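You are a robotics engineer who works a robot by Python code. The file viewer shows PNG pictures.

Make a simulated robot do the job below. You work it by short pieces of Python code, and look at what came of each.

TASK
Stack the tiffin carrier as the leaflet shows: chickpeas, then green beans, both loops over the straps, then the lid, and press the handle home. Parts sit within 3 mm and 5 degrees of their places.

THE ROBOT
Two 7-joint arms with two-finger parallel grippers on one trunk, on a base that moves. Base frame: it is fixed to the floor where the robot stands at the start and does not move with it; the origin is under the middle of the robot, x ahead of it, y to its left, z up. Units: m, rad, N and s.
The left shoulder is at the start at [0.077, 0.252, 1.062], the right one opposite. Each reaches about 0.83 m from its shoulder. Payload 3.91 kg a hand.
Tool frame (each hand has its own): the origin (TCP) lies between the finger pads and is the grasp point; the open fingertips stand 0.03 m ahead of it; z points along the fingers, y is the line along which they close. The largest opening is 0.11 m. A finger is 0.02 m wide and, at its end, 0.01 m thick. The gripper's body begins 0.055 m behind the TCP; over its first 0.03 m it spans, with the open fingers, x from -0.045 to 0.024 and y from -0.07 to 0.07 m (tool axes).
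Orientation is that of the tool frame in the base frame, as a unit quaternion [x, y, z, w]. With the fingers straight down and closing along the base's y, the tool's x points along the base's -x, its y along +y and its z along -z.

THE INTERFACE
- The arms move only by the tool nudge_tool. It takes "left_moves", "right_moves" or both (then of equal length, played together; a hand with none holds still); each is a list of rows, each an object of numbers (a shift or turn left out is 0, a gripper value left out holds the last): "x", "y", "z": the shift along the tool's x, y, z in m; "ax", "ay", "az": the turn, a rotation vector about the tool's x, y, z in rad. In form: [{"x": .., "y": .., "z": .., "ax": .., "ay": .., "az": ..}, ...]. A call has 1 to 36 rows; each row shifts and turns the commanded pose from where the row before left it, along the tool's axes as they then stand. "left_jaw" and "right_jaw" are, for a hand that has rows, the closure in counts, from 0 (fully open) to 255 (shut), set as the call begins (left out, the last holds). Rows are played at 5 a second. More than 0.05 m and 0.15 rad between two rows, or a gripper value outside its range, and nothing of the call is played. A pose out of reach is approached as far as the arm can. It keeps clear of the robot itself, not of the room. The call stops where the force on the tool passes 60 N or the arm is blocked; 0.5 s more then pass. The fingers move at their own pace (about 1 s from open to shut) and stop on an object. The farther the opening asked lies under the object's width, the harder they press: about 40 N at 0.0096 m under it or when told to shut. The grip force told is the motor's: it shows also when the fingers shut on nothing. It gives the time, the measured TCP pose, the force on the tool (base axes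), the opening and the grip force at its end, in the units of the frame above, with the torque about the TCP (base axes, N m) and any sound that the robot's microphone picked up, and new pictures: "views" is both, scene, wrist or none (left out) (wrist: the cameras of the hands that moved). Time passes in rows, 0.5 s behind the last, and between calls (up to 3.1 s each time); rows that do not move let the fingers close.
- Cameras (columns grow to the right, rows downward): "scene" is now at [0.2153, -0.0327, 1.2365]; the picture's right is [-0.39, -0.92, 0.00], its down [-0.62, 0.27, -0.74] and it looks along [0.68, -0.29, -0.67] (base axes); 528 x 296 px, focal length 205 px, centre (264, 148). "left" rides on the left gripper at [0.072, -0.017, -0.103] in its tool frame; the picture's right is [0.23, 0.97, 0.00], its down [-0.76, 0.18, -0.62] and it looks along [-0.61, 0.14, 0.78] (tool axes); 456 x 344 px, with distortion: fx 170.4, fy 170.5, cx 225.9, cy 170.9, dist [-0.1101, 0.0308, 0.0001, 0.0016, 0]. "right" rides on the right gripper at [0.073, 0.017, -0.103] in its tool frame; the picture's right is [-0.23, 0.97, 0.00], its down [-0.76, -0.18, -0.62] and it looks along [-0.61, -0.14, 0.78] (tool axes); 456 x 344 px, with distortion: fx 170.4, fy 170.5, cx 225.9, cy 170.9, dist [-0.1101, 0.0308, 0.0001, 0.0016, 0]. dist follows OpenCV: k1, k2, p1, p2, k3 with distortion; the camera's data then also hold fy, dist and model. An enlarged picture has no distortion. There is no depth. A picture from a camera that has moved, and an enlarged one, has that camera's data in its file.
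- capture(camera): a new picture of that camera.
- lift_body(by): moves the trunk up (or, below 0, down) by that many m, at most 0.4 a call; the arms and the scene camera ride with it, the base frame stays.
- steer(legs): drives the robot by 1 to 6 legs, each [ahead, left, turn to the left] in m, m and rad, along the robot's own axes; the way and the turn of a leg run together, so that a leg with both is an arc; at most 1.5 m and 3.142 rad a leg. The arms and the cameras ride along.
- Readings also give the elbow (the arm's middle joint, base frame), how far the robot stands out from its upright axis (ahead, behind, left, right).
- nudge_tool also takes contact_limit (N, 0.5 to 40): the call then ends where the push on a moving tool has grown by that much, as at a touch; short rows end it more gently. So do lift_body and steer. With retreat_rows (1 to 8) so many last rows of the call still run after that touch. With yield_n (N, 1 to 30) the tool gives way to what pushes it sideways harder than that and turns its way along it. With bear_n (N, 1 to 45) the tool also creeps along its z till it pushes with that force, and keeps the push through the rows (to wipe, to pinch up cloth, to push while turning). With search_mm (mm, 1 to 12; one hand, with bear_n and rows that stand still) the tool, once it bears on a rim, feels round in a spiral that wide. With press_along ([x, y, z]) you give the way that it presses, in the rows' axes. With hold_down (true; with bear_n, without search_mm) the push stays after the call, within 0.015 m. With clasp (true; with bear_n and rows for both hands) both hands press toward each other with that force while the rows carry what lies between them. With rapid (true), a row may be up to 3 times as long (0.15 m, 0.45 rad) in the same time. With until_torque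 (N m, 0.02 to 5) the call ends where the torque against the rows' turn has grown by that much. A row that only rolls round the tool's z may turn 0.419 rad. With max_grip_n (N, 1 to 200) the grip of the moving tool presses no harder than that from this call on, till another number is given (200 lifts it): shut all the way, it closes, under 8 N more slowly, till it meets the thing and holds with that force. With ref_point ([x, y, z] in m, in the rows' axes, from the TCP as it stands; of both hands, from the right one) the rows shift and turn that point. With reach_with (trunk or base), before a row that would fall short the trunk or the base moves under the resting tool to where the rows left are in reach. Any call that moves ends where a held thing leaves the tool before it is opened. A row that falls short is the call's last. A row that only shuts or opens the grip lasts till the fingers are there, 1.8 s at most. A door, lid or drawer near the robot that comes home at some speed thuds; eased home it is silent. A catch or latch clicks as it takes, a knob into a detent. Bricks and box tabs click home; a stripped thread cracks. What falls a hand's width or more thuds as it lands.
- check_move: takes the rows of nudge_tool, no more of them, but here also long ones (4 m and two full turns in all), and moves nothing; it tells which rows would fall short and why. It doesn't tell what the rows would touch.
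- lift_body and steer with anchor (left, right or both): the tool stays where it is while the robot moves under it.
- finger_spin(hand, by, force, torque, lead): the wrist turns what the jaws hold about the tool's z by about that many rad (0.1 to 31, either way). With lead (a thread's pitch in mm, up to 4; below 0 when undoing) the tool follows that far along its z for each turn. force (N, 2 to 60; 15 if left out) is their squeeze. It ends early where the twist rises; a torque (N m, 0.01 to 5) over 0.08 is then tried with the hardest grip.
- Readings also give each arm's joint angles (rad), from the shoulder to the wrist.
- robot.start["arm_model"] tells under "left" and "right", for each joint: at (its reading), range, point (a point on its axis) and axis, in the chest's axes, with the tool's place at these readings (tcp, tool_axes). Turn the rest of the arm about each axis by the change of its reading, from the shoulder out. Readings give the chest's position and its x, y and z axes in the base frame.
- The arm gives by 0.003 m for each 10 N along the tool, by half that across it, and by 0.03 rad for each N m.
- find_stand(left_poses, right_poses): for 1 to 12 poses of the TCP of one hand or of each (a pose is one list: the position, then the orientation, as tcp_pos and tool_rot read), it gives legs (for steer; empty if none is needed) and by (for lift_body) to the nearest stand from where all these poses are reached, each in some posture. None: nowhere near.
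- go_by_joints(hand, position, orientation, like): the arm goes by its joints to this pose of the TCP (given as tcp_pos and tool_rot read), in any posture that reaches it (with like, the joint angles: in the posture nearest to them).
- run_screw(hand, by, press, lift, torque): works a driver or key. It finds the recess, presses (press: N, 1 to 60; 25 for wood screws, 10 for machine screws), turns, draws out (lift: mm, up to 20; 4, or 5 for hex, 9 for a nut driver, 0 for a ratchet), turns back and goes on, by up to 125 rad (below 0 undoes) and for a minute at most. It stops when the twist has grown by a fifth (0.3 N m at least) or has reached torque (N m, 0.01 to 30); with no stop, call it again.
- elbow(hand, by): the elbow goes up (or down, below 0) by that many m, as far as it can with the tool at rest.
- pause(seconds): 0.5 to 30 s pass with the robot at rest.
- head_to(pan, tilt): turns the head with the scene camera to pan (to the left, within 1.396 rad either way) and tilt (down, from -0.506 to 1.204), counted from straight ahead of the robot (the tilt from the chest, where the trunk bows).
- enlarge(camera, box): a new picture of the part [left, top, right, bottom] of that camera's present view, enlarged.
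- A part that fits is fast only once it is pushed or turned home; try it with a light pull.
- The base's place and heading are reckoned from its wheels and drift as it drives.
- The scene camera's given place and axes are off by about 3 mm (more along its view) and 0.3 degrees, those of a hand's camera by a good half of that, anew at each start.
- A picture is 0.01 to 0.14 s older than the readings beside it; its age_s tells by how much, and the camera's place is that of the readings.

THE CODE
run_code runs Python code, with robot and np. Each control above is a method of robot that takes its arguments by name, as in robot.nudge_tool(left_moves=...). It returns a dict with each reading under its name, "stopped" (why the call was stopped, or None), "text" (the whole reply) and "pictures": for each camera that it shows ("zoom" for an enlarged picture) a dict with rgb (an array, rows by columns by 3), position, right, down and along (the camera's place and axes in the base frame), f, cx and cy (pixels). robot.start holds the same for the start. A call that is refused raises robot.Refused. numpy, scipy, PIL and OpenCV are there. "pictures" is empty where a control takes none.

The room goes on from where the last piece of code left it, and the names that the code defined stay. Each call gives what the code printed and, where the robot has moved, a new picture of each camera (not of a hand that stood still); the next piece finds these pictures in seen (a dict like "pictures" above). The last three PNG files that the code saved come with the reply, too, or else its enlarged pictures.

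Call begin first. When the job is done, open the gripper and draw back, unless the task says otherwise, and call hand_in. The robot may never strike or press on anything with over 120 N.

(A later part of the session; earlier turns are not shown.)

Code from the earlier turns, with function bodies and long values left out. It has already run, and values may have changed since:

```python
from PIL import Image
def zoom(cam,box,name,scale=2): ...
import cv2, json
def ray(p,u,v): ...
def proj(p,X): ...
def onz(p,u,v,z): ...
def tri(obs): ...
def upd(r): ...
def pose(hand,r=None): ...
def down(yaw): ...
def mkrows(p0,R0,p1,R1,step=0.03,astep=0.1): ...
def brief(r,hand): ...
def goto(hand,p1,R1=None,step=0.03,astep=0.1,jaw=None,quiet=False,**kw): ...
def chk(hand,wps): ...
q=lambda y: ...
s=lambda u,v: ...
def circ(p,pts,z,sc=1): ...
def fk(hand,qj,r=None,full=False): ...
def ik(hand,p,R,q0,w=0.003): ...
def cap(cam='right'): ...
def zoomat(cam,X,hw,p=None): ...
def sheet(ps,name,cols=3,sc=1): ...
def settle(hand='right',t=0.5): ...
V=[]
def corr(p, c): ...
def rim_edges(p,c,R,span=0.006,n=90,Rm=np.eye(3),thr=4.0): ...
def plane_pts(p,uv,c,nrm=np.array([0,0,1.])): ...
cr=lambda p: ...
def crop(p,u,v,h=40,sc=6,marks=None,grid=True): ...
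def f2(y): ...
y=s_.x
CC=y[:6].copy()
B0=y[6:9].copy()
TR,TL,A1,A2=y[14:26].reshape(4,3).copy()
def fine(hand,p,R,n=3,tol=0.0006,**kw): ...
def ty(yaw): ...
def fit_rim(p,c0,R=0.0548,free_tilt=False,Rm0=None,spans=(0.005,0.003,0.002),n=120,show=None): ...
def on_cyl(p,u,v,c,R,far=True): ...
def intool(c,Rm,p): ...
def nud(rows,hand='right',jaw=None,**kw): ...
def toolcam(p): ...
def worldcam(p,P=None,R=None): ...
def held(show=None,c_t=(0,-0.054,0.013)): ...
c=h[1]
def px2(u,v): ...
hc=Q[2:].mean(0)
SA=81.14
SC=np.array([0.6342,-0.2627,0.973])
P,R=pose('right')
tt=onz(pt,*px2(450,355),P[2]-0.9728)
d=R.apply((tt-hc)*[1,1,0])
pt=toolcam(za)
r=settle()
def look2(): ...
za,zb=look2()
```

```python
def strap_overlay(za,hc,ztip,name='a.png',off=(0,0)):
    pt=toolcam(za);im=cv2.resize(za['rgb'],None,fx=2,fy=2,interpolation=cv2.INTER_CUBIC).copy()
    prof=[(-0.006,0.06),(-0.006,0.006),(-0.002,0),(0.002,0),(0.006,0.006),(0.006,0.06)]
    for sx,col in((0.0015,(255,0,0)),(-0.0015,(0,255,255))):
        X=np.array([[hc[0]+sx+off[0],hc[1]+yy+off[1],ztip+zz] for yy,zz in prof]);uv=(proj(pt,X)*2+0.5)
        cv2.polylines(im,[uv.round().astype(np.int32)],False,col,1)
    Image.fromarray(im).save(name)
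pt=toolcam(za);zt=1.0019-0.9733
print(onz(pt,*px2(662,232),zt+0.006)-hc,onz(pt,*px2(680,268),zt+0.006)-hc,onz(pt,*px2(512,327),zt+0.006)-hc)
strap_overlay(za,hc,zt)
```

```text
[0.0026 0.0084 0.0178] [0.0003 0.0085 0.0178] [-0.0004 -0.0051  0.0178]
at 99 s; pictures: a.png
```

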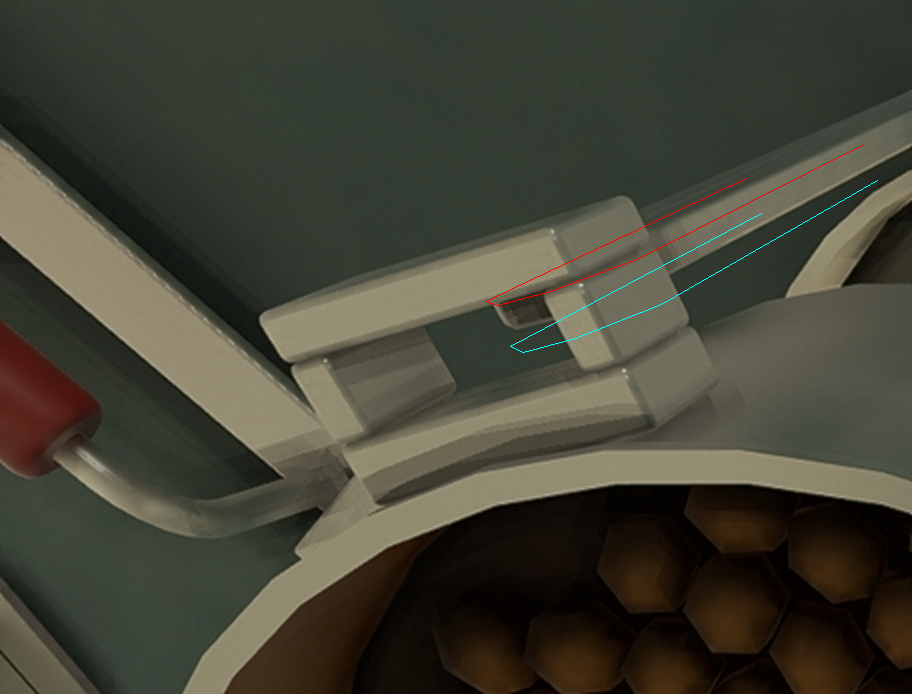

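```python
def far_overlay(zb,c,hc,ztip,ref_uv,name='b.png'):
    # ref_uv: 2x pixel of the far loop's outer top corner nearest the robot
    P,R=zb['tcp'];hf=np.r_[2*c[:2]-hc[:2],hc[2]]
    W=lambda X:proj(zb,P+R.apply(np.array(X)))*2+0.5
    sh=np.array(ref_uv)-W([hf+[-0.0054,0.0104,0]])[0]
    im=cv2.resize(zb['rgb'],None,fx=2,fy=2,interpolation=cv2.INTER_CUBIC).copy()
    pl=lambda X,col,cl=False:cv2.polylines(im,[(W(X)+sh).round().astype(np.int32)],cl,col,1)
    for dz in(0,0.01): pl([hf+[a,b,dz] for a,b in[(-0.0054,0.0104),(0.0054,0.0104),(0.0054,-0.0104),(-0.0054,-0.0104)]],(255,255,0),True)
    pl([hf+[a,b,0] for a,b in[(-0.0024,0.0076),(0.0024,0.0076),(0.0024,-0.0076),(-0.0024,-0.0076)]],(0,255,0),True)
    prof=[(-0.006,0.04),(-0.006,0.006),(-0.002,0),(0.002,0),(0.006,0.006),(0.006,0.04)]
    for sx,col in((-0.0013,(255,0,0)),(0.0013,(0,255,255))):
        pl([[hf[0]+sx,hf[1]+yy,ztip+zz] for yy,zz in prof],col)
    Image.fromarray(im).save(name);print('shift',sh,'px/mm',np.linalg.norm(W([hf+[0.001,0,0]])-W([hf])))
far_overlay(zb,c,hc,zt,(511,316))
```

```text
shift [  9.3985 -20.6204] px/mm 10.222892326264189
at 99 s; pictures: b.png
```

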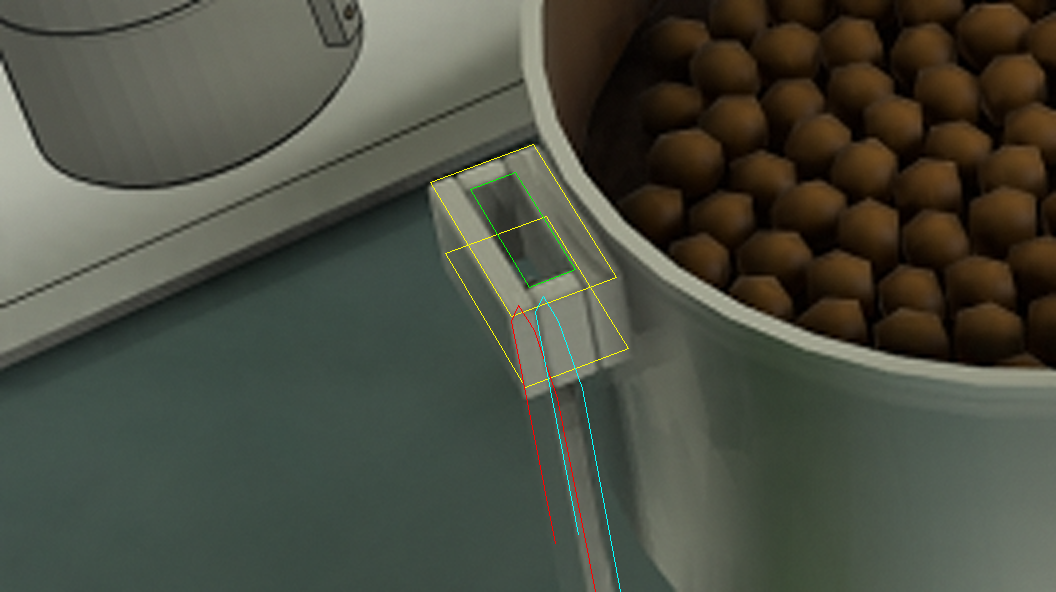

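```python
ua=np.array([np.cos(np.radians(SA)),np.sin(np.radians(SA)),0]);wa=np.cross([0,0,1],ua)
def onplane(p,u,v,X,n):
    o,d=ray(p,u,v);return o+d*((X-o)@n)/(d@n)
def loc(X,T):return np.array([(X-T)@ua,(X-T)@wa,(X-T)[2]])*1000
pv=corr(V[0]['TR'],CC+y[26:32])
for u,v in [(186,162),(203,175),(220,172),(233,152)]:print('R outer',loc(onplane(pv,u,v,TR-0.0014*ua,ua),TR))
for u,v in [(187,169),(204,183),(222,181),(235,160)]:print('R inner',loc(onplane(pv,u,v,TR+0.0014*ua,ua),TR))
pv=corr(V[3]['TL'],CC+y[26+18:32+18])
for u,v in [(185.5,171),(202.5,180),(219.5,177),(240,160)]:print('L inner',loc(onplane(pv,u,v,TL-0.0014*ua,ua),TL))
for u,v in [(187.5,183),(205.5,192.5),(223,189),(244,171)]:print('L outer',loc(onplane(pv,u,v,TL+0.0014*ua,ua),TL))
pv=corr(V[4]['TR'],CC+y[26+24:32+24]);print([loc(onz(pv,u,v,TR[2]),TR) for u,v in[(242,176),(255,176),(257,198),(244,197)]])
pv=corr(V[4]['TL'],CC+y[26+24:32+24]);print([loc(onz(pv,u,v,TL[2]),TL) for u,v in[(218,176),(231,178),(226,197),(214,196)]])
zb2=zoomat('scene',SC-[0,0,0.03],50);sheet([zb2],'b.png',1,2)
```

```text
R outer [-1.4    -5.6755 -6.4341]
R outer [-1.4    -2.0037 -0.0221]
R outer [-1.4     2.1154  0.0489]
R outer [-1.4     6.0195 -6.874 ]
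R inner [ 1.4    -5.8616 -7.2611]
R inner [ 1.4    -2.1887 -0.4636]
R inner [1.4    2.1635 0.0567]
R inner [ 1.4     6.1413 -7.2416]
L inner [-1.4    -5.8324 -7.0449]
L inner [-1.4    -1.728   0.2463]
L inner [-1.4     1.7933  0.753 ]
L inner [-1.4     5.7297 -6.0655]
L outer [ 1.4    -6.313  -7.8692]
L outer [ 1.4    -1.953  -0.3132]
L outer [ 1.4     1.6961 -0.0385]
L outer [ 1.4     5.7924 -7.2641]
[array([-0.7679,  2.1328,  0.    ]), array([1.7158, 2.3907, 0.    ]), array([ 1.6319, -1.5438,  0.    ]), array([-0.8634, -1.6217,  0.    ])]
[array([-1.1922,  1.8901,  0.    ]), array([1.469 , 1.7885, 0.    ]), array([ 1.5394, -1.8307,  0.    ]), array([-0.9015, -1.8894,  0.    ])]
at 99 s; pictures: b.png
```

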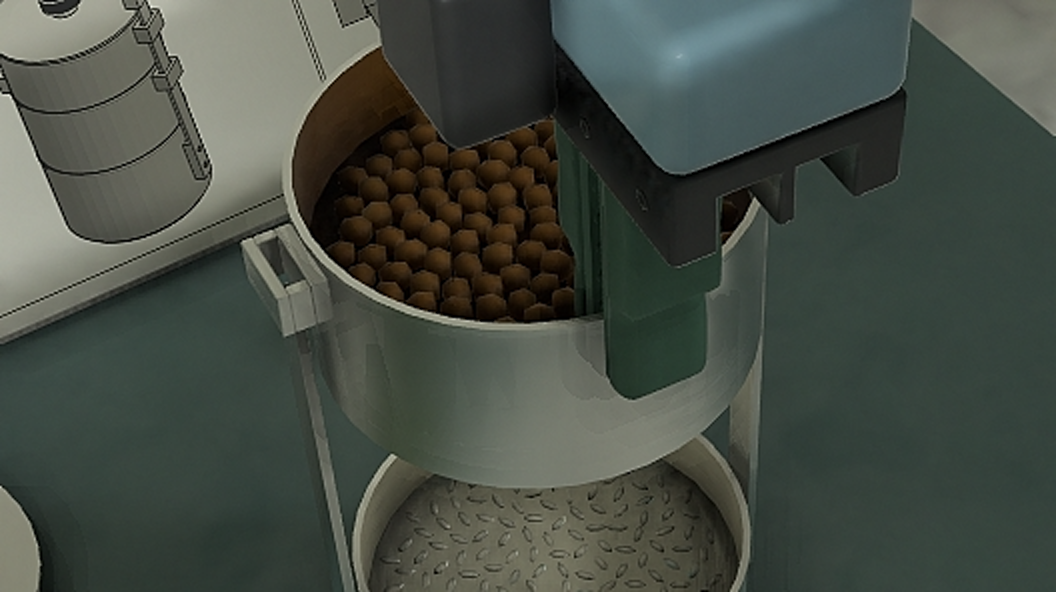

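```python
nud([{'x':0.0006,'y':0.0005}])
r=nud([{'z':0.0008}]*22,contact_limit=2.5)
r=settle();brief(r,'right')
za,zb=look2()
```

```text
right t 99.7 p [ 0.5761 -0.2532  1.002 ] yaw 81.81 z [ 0.0026 -0.003  -1.    ] F [0.2, 0.2, -4.8] M [0.04, 0.16, 0.02] w 0.0029 g 40.3 stop None
    ["right joints allow a turn about the tool's z of: [3.316, -2.618]"]
right t 101.6 p [ 0.5781 -0.2539  0.9996] yaw 81.72 z [ 0.0056 -0.0004 -1.    ] F [-0.5, -1.2, -2.2] M [0.11, 0.12, 0.0] w 0.0029 g 40.0 stop stopped in row 7 (right hand): the force on the tool changed by as much as was asked; the commanded pose now lies on the row's line, as far along as the tool got
    ["right joints allow a turn about the tool's z of: [3.316, -2.618]", "stopped in row 7 (right hand): the force on the tool changed by as much as was asked; the commanded pose now lies on the row's line, as far along as the tool got"]
right t 102.2 p [ 0.5781 -0.2538  0.9996] yaw 81.72 z [ 0.0056 -0.0004 -1.    ] F [0.0, -0.9, -2.9] M [0.1, 0.09, 0.02] w 0.0029 g 40.1 stop None
at 102 s; pictures: scene, a.png, b.png
```

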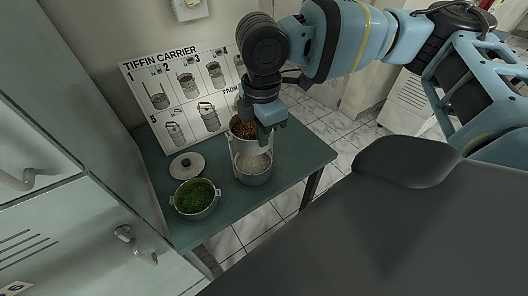

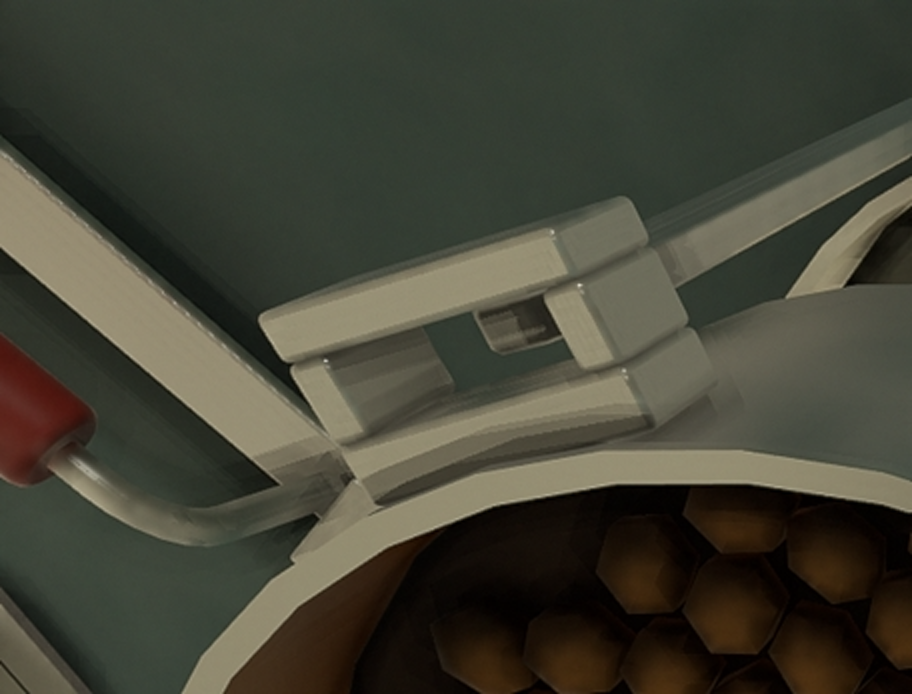

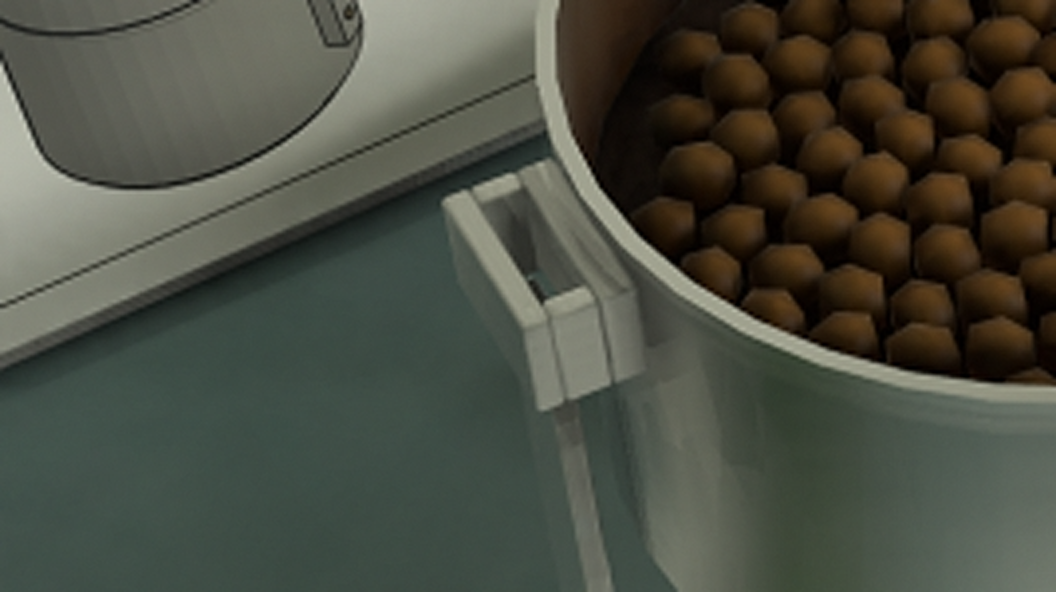

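```python
zb_contact=zb;za_contact=za
nud([{'z':-0.007}]*2);r=settle();brief(r,'right')
za,zb=look2()
print(zb['position'])
```

```text
right t 102.9 p [ 0.578  -0.2547  1.0134] yaw 81.97 z [ 0.0011 -0.0043 -1.    ] F [0.6, -0.7, -4.8] M [0.03, 0.21, 0.0] w 0.0029 g 39.5 stop None
    ["right joints allow a turn about the tool's z of: [3.316, -2.618]"]
right t 103.4 p [ 0.5782 -0.2548  1.0133] yaw 81.81 z [-0.0002 -0.0028 -1.    ] F [-1.0, 0.4, -4.6] M [0.02, 0.22, -0.02] w 0.0029 g 40.1 stop None
[ 0.3213 -0.0672  1.3199]
at 103 s; pictures: scene, right, a.png, b.png
```

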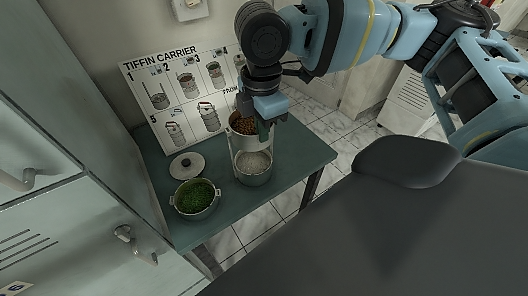

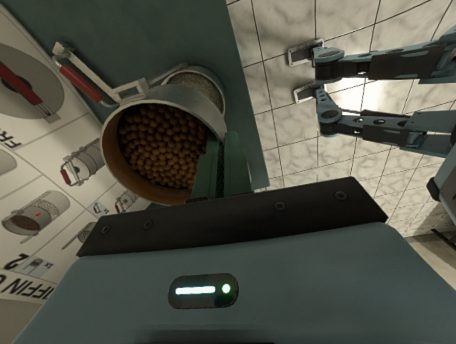

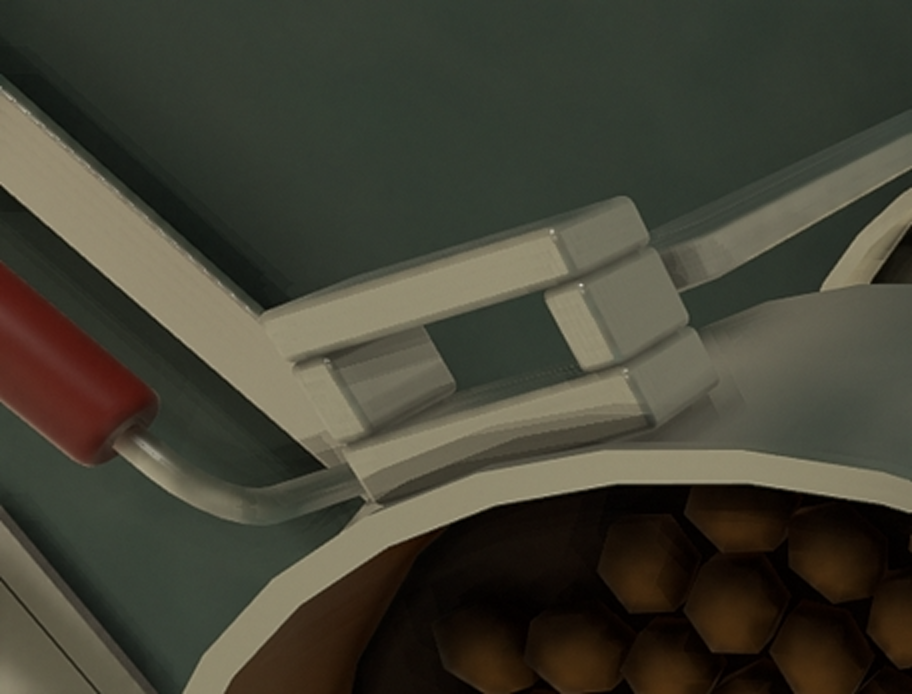

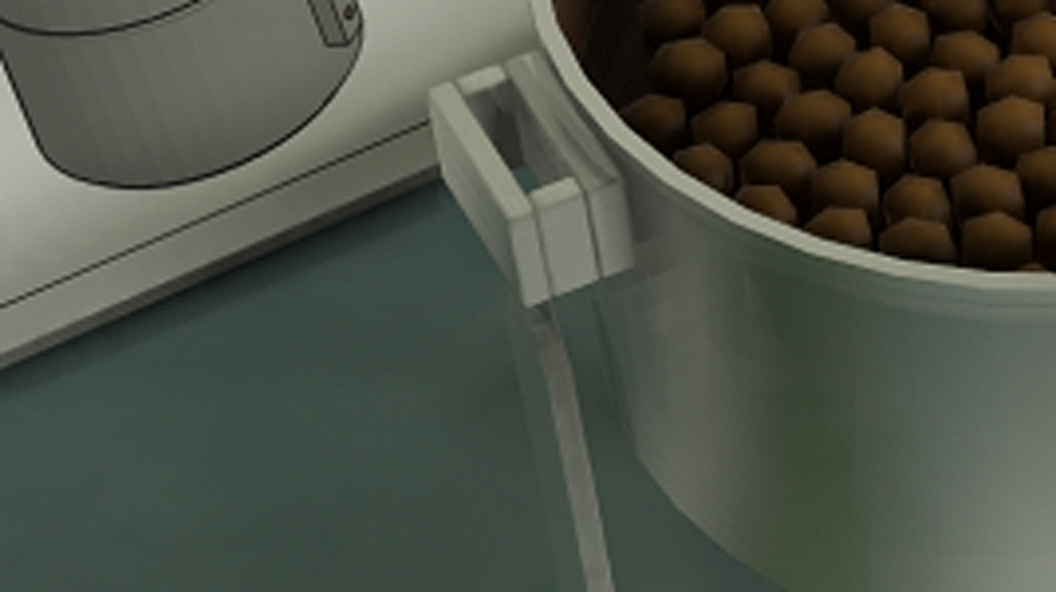

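```python
def far_meas(zb,c,hc,ref_uv,pts):
    P,R=zb['tcp'];hf=np.r_[2*c[:2]-hc[:2],hc[2]]
    W=lambda X:proj(zb,P+R.apply(np.array(X)))*2+0.5
    sh=np.array(ref_uv)-W([hf+[-0.0054,0.0104,0]])[0]
    for (u,v),dz in pts:
        uu,vv=px2(u-sh[0],v-sh[1]);X=onplane(zb,uu,vv,P+R.apply(hf+[0,0,dz]),R.apply([0,0,1]))
        print((u,v),dz,(R.inv().apply(X-P)-hf)*1000)
far_meas(zb,c,hc,(511,222),[((429,90),0),((536,53),0),((527,308),0.012),((550,298),0.012),((600,280),0.012),((531,327),0.0256),((553,320),0.0256),((531,327),0.0236),((553,320),0.0236)])
far_overlay(zb,c,hc,hc[2]+0.0256,(511,222))
print(onz(toolcam(za),*px2(690,246),hc[2]+0.0256+0.007)-hc,onz(toolcam(za),*px2(707,282),hc[2]+0.0256+0.007)-hc)
```

```text
(429, 90) 0 [ -5.49   -10.1914   0.    ]
(536, 53) 0 [  5.4994 -10.0153   0.    ]
(527, 308) 0.012 [-5.3589  9.9648 12.    ]
(550, 298) 0.012 [-2.9227  9.797  12.    ]
(600, 280) 0.012 [ 2.2094  9.8958 12.    ]
(531, 327) 0.0256 [-2.6665 -0.5198 25.6   ]
(553, 320) 0.0256 [-0.3873 -0.353  25.6   ]
(531, 327) 0.0236 [-3.154   1.3941 23.6   ]
(553, 320) 0.0236 [-0.8878  1.56   23.6   ]
shift [ 20.6331 -26.4439] px/mm 10.386343566376143
[0.0003 0.0033 0.0326] [-0.0023  0.0033  0.0326]
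at 103 s; pictures: b.png
```

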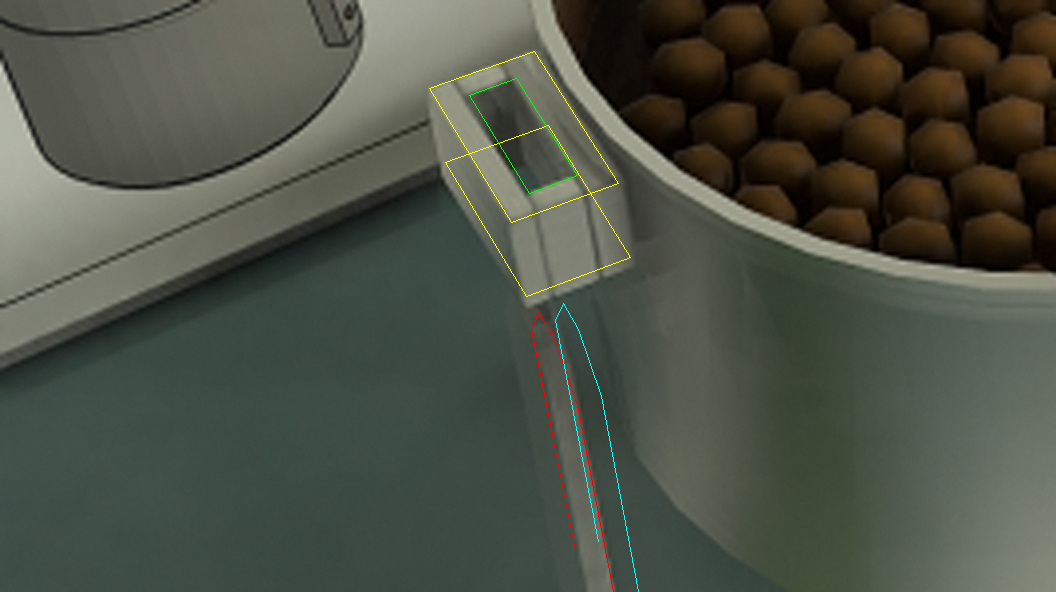

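```python
nud([{'z':-0.006}]*4+[{'z':0.002}]);r=settle();brief(r,'right')
za=robot.enlarge(camera='right',box=[92,64,168,121])['pictures']['zoom'];za['tcp']=pose('right')
zb=zoomat('scene',TL+[0,0,0.022],22)
sheet([za],'a.png',1,2);sheet([zb],'b.png',1,2)
```

```text
right t 104.9 p [ 0.5785 -0.2547  1.0354] yaw 81.89 z [-0.0002 -0.0028 -1.    ] F [0.5, -0.3, -4.5] M [0.02, 0.19, -0.03] w 0.0029 g 40.6 stop None
    ["right joints allow a turn about the tool's z of: [3.316, -2.618]"]
right t 105.4 p [ 0.5786 -0.2549  1.0353] yaw 81.81 z [ 0.0011 -0.0043 -1.    ] F [0.8, 0.5, -4.1] M [0.03, 0.18, 0.01] w 0.0029 g 40.4 stop None
at 105 s; pictures: scene, right, a.png, b.png
```

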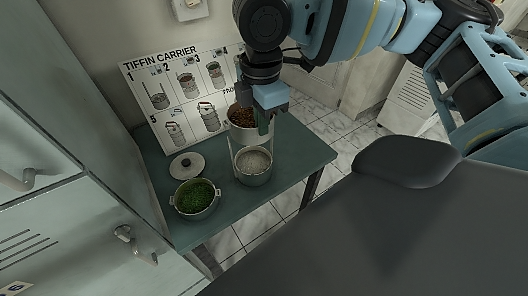

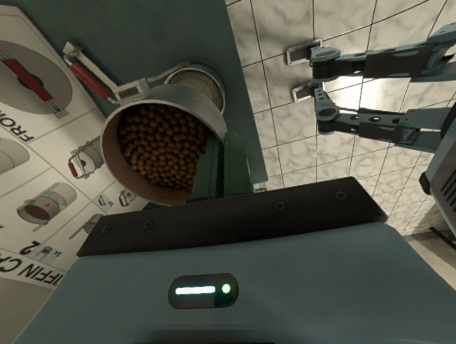

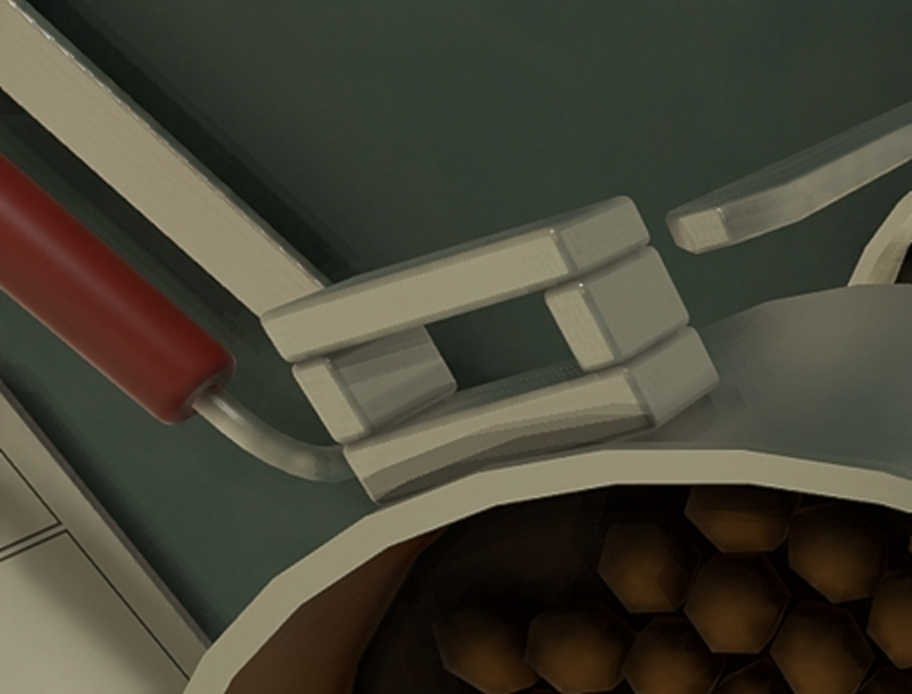

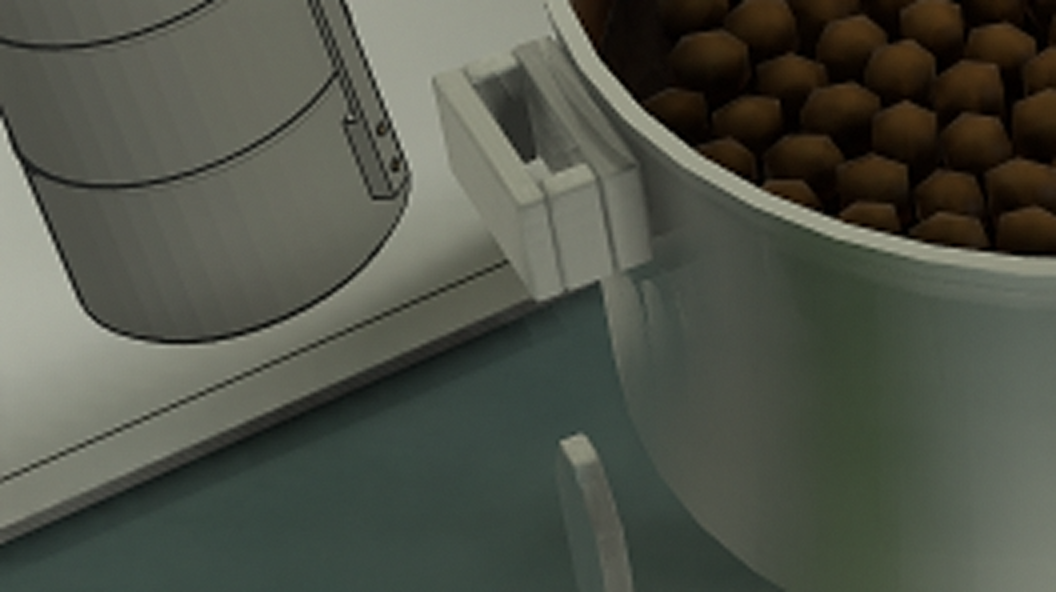

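```python
gap=1.0353-0.9998
for e_ in(0,0.001):
    print('near',(onz(toolcam(za),*px2(704,230),hc[2]+0.012+gap+e_)-hc)*1000)
    far_meas(zb,c,hc,(521,210),[((579,450),0.012+gap+e_)])
far_meas(zb,c,hc,(521,210),[((432,78),0),((549,37),0),((536,302),0.012),((566,291),0.012),((614,273),0.012)])
print(onz(toolcam(za),*px2(650,247),hc[2]+0.012)-hc,onz(toolcam(za),*px2(688,325),hc[2]+0.012)-hc,onz(toolcam(za),*px2(425,326),hc[2]+0.012)-hc,onz(toolcam(za),*px2(457,388),hc[2]+0.012)-hc)
```

```text
near [ 0.0408 -1.5686 47.5   ]
(579, 450) 0.047500000000000084 [-0.3631 -5.3762 47.5   ]
near [-0.0265 -2.0021 48.5   ]
(579, 450) 0.048500000000000085 [-0.1139 -6.3456 48.5   ]
(432, 78) 0 [ -5.9038 -10.0725   0.    ]
(549, 37) 0 [  5.6114 -10.1336   0.    ]
(536, 302) 0.012 [-5.4808  9.6323 12.    ]
(566, 291) 0.012 [-2.5414  9.6234 12.    ]
(614, 273) 0.012 [ 2.2072  9.5601 12.    ]
[0.0023 0.0098 0.012 ] [-0.0025  0.0098  0.012 ] [ 0.0015 -0.0077  0.012 ] [-0.0025 -0.0079  0.012 ]
at 105 s; pictures: none, as the robot has not moved
```

```python
nud([{'y':-0.0016,'az':0.028}],ref_point=[float(v) for v in hc])
nud([{'z':0.003}]);r=settle();brief(r,'right')
za=robot.enlarge(camera='right',box=[92,64,168,121])['pictures']['zoom'];za['tcp']=pose('right')
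zb=zoomat('scene',TL+[0,0,0.022],22)
sheet([za],'a.png',1,2);sheet([zb],'b.png',1,2)
```

```text
right t 105.9 p [ 0.5818 -0.2536  1.0368] yaw 80.27 z [-0.0059 -0.0023 -1.    ] F [1.0, 0.3, -3.7] M [0.05, 0.25, 0.0] w 0.0029 g 40.1 stop None
    ["right joints allow a turn about the tool's z of: [3.316, -2.793]"]
right t 106.6 p [ 0.5808 -0.2527  1.0346] yaw 80.27 z [-0.0059 -0.0023 -1.    ] F [0.2, -0.4, -3.5] M [0.05, 0.18, -0.03] w 0.0029 g 39.8 stop None
    ["right joints allow a turn about the tool's z of: [3.316, -2.793]"]
right t 107.1 p [ 0.5808 -0.2528  1.0341] yaw 80.27 z [-0.0046 -0.0039 -1.    ] F [-0.2, -0.7, -4.3] M [0.03, 0.2, 0.02] w 0.0029 g 39.9 stop None
at 107 s; pictures: scene, a.png, b.png
```

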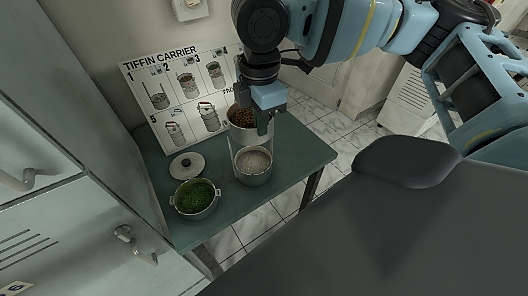

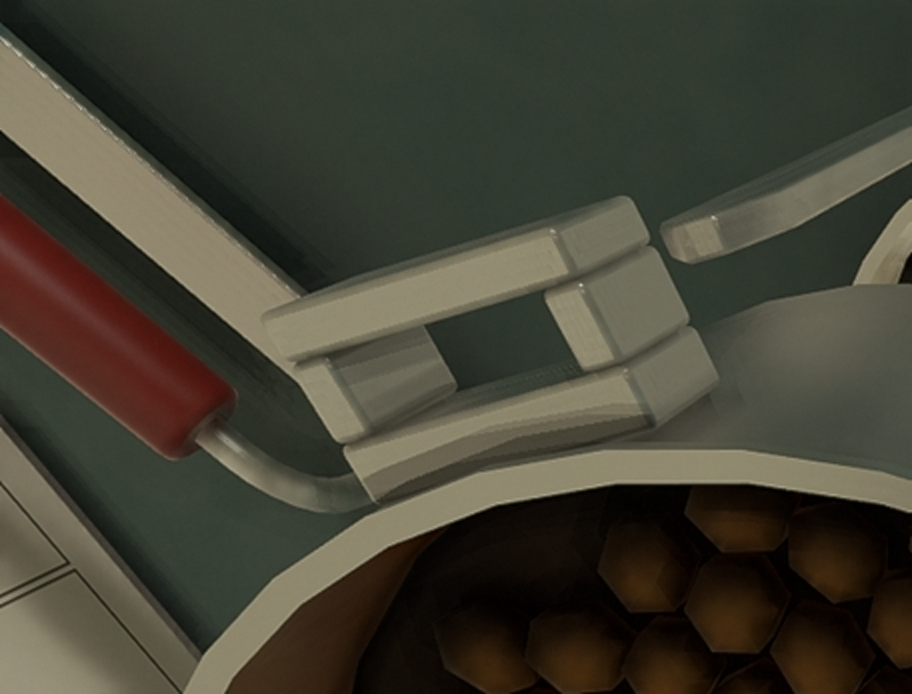

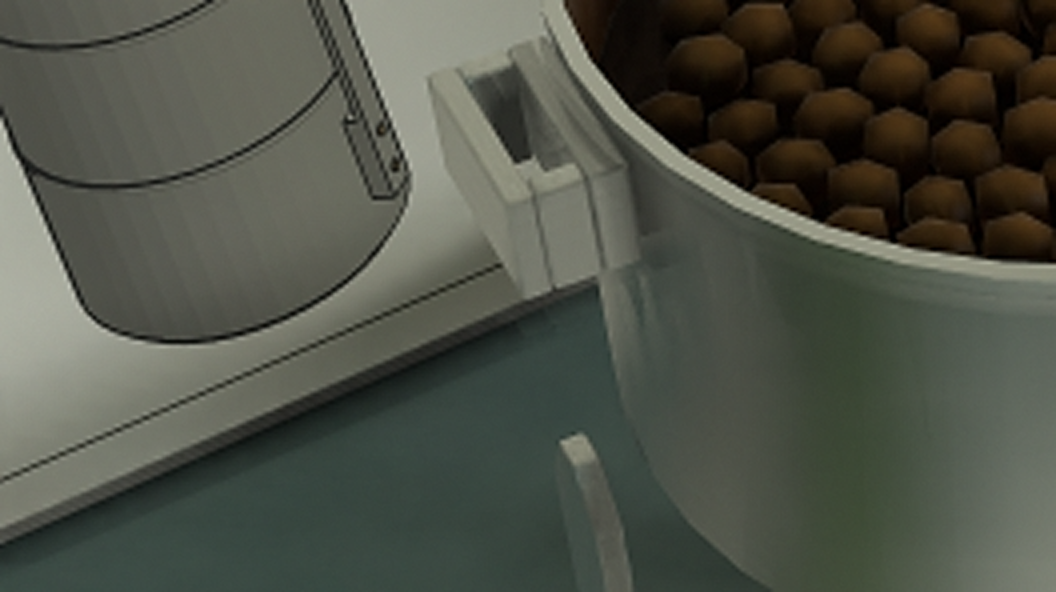

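```python
for gap in(0.0325,0.034):
    print('near',(onz(toolcam(za),*px2(697,240),hc[2]+0.012+gap)-hc)*1000)
    far_meas(zb,c,hc,(507,207),[((579,450),0.012+gap)])
nud([{'y':-0.001}])
nud([{'z':0.003}]*10);r=settle();brief(r,'right')
za,zb=look2()
```

```text
near [-0.2917 -1.2046 44.5   ]
(579, 450) 0.0445 [-0.5861 -1.8603 44.5   ]
near [-0.3976 -1.8635 46.    ]
(579, 450) 0.046 [-0.2538 -3.345  46.    ]
right t 107.7 p [ 0.5808 -0.2549  1.0334] yaw 80.35 z [-0.0059 -0.0023 -1.    ] F [-0.3, 0.4, -4.3] M [0.04, 0.2, 0.0] w 0.0029 g 40.2 stop None
    ["right joints allow a turn about the tool's z of: [3.316, -2.793]"]
right t 110.0 p [ 0.5822 -0.2529  1.0016] yaw 80.27 z [-0.0061 -0.0052 -1.    ] F [-0.8, -0.2, -5.3] M [0.04, 0.24, -0.04] w 0.0029 g 40.0 stop None
    ["right joints allow a turn about the tool's z of: [3.142, -2.618]"]
right t 110.5 p [ 0.5823 -0.2529  1.0019] yaw 80.27 z [-0.0061 -0.0052 -1.    ] F [0.1, -0.6, -3.6] M [0.04, 0.18, -0.01] w 0.0029 g 39.6 stop None
at 111 s; pictures: scene, right, a.png, b.png
```

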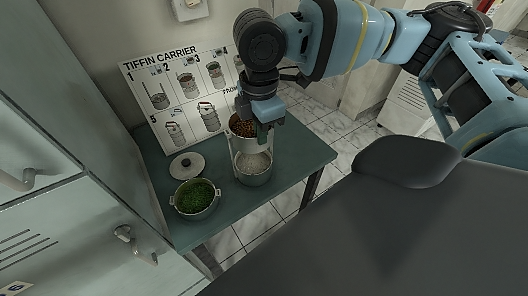

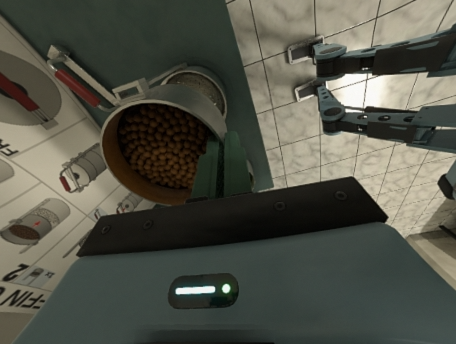

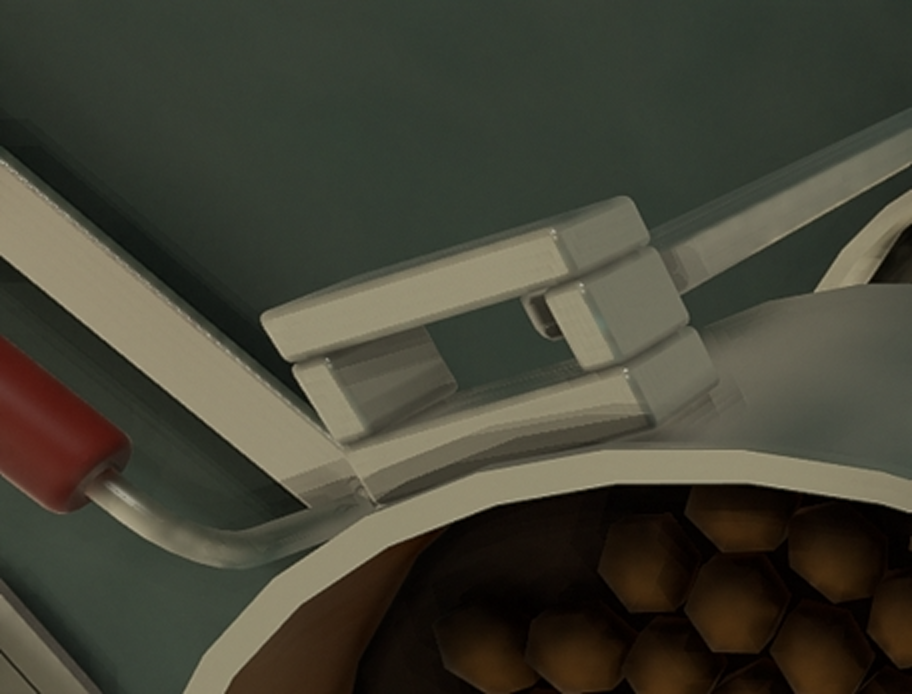

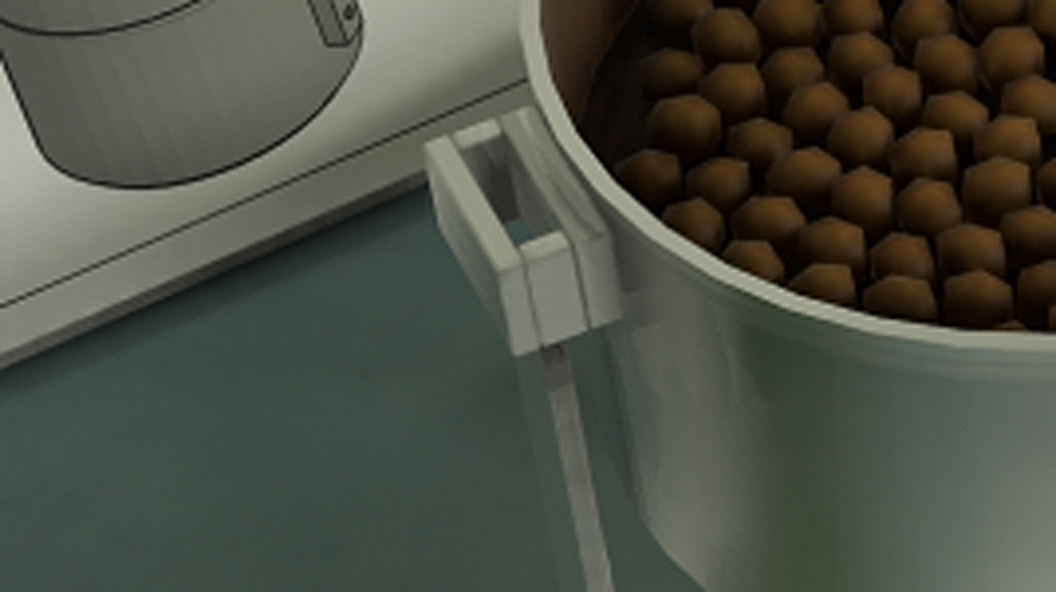

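```python
gap=0.003
print('near',(onz(toolcam(za),*px2(688,250),hc[2]+0.019+gap)-hc)*1000,(onz(toolcam(za),*px2(705,283),hc[2]+0.019+gap)-hc)*1000)
far_meas(zb,c,hc,(500,272),[((531,327),0.012+gap),((553,320),0.012+gap)])
r=nud([{'z':0.0008}]*26,contact_limit=2.5)
r=settle();brief(r,'right')
za,zb=look2()
```

```text
near [ 0.864   7.7245 22.    ] [-1.3449  7.8298 22.    ]
(531, 327) 0.015 [-2.1138  4.1518 15.    ]
(553, 320) 0.015 [ 0.1718  4.2663 15.    ]
right t 116.1 p [ 0.5832 -0.2528  0.9825] yaw 80.27 z [-0.0046 -0.0039 -1.    ] F [-0.1, -0.5, -3.7] M [0.04, 0.18, 0.01] w 0.0029 g 39.9 stop None
    ["right joints allow a turn about the tool's z of: [3.142, -2.618]"]
right t 116.6 p [ 0.583  -0.2528  0.982 ] yaw 80.27 z [-0.0046 -0.0039 -1.    ] F [-0.1, -0.3, -3.7] M [0.03, 0.17, 0.04] w 0.0029 g 40.2 stop None
at 117 s; pictures: scene, right, a.png, b.png
```

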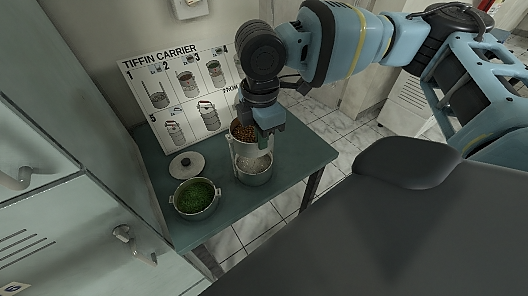

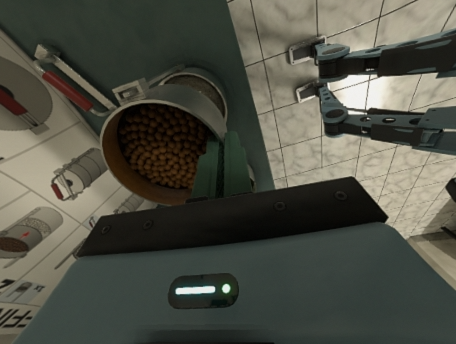

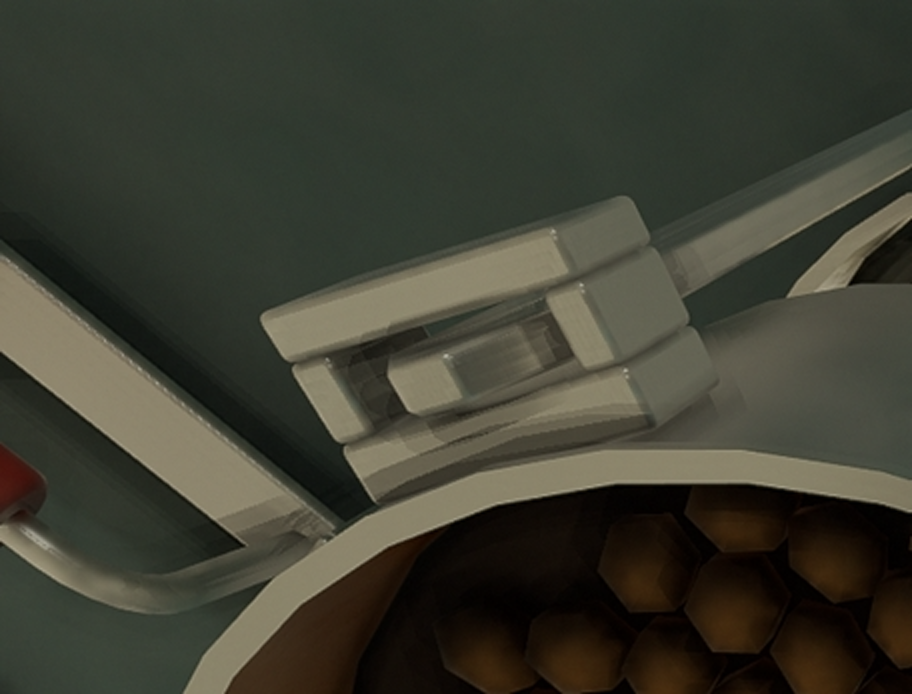

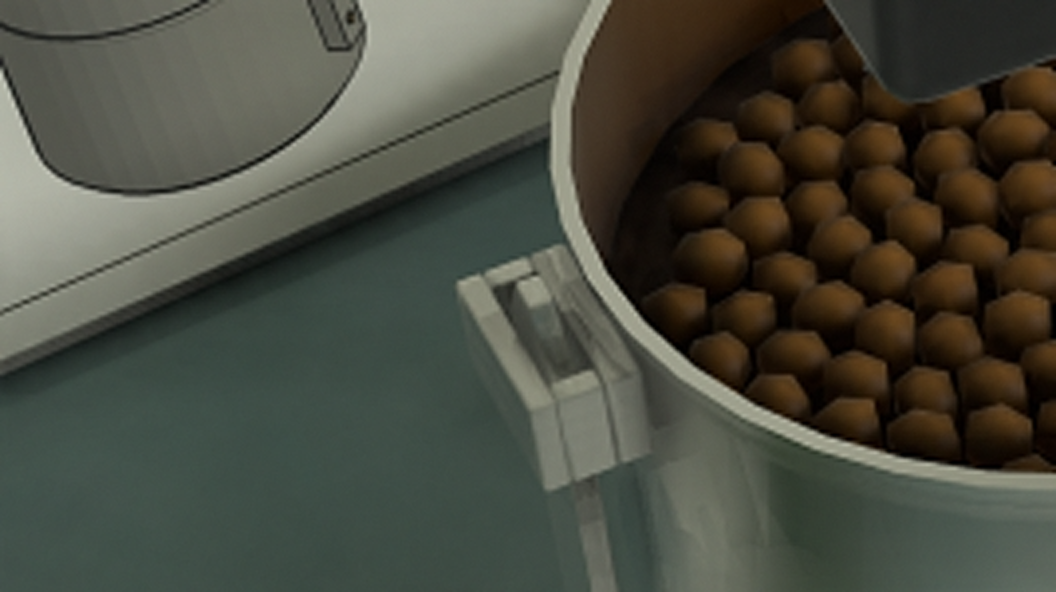

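```python
def vrows(dz,step,hand='right'):
    P,R=pose(hand);n=int(np.ceil(abs(dz)/step));d=R.inv().apply([0,0,dz/n]);return [dict(x=float(d[0]),y=float(d[1]),z=float(d[2]))]*n
r=nud(vrows(-0.062,0.003),contact_limit=3)
r=settle();brief(r,'right')
za=robot.enlarge(camera='right',box=[70,50,230,171])['pictures']['zoom']
zb=zoomat('scene',B0+[0,0,0.04],55);sheet([za],'a.png',1,2);sheet([zb],'b.png',1,2)
```

```text
right t 121.2 p [ 0.5812 -0.2543  0.9183] yaw 80.27 z [-0.0046 -0.0039 -1.    ] F [-0.3, 0.0, -4.1] M [0.01, 0.2, 0.03] w 0.0029 g 40.2 stop None
    ["right joints allow a turn about the tool's z of: [3.142, -2.618]"]
right t 121.7 p [ 0.5812 -0.2542  0.9184] yaw 80.27 z [-0.0046 -0.0039 -1.    ] F [-0.6, -0.6, -4.4] M [0.03, 0.19, -0.01] w 0.0029 g 40.0 stop None
at 122 s; pictures: scene, right, a.png, b.png
```

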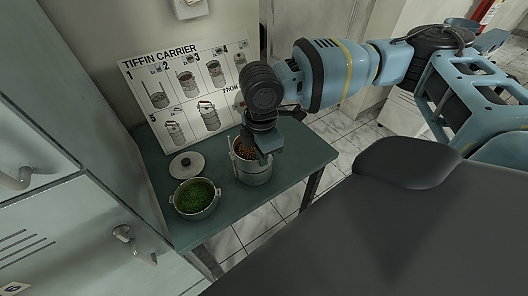

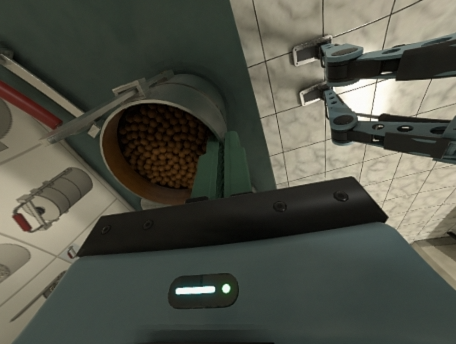

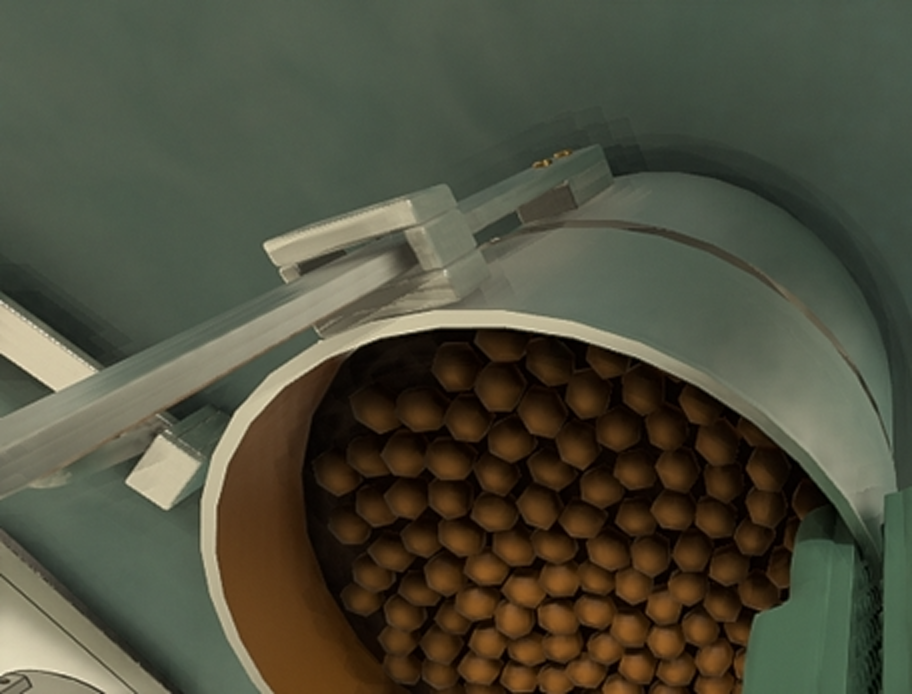

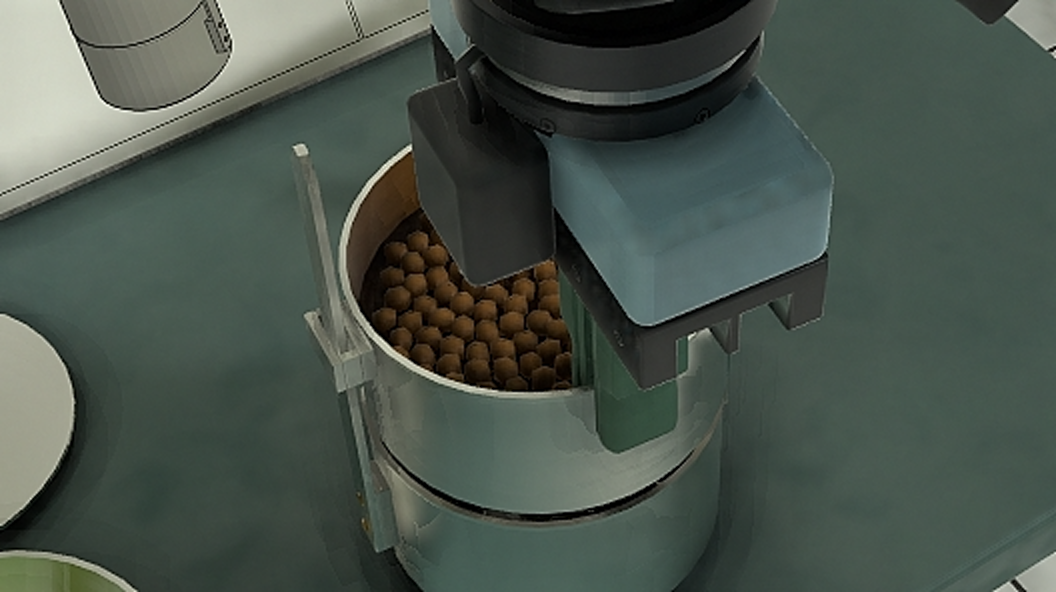

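```python
r=nud(vrows(-0.016,0.0007),contact_limit=6)
r=settle();brief(r,'right')
za=robot.enlarge(camera='right',box=[70,50,230,171])['pictures']['zoom']
zb=zoomat('scene',B0+[0,0,0.01],44);sheet([za],'a.png',1,2);sheet([zb],'b.png',1,2)
```

```text
right t 125.1 p [ 0.5814 -0.2536  0.9124] yaw 80.34 z [-0.0002 -0.0028 -1.    ] F [0.7, -0.4, -1.7] M [0.05, 0.0, -0.02] w 0.0029 g 39.6 stop stopped in row 14 (right hand): the force on the tool changed by as much as was asked; the commanded pose now lies on the row's line, as far along as the tool got
    ["right joints allow a turn about the tool's z of: [3.142, -2.793]", "stopped in row 14 (right hand): the force on the tool changed by as much as was asked; the commanded pose now lies on the row's line, as far along as the tool got"]
right t 125.6 p [ 0.5814 -0.2536  0.9124] yaw 80.34 z [-0.0002 -0.0028 -1.    ] F [-0.1, -0.4, -2.2] M [0.03, 0.02, 0.0] w 0.0029 g 40.3 stop None
at 126 s; pictures: scene, right, a.png, b.png
```

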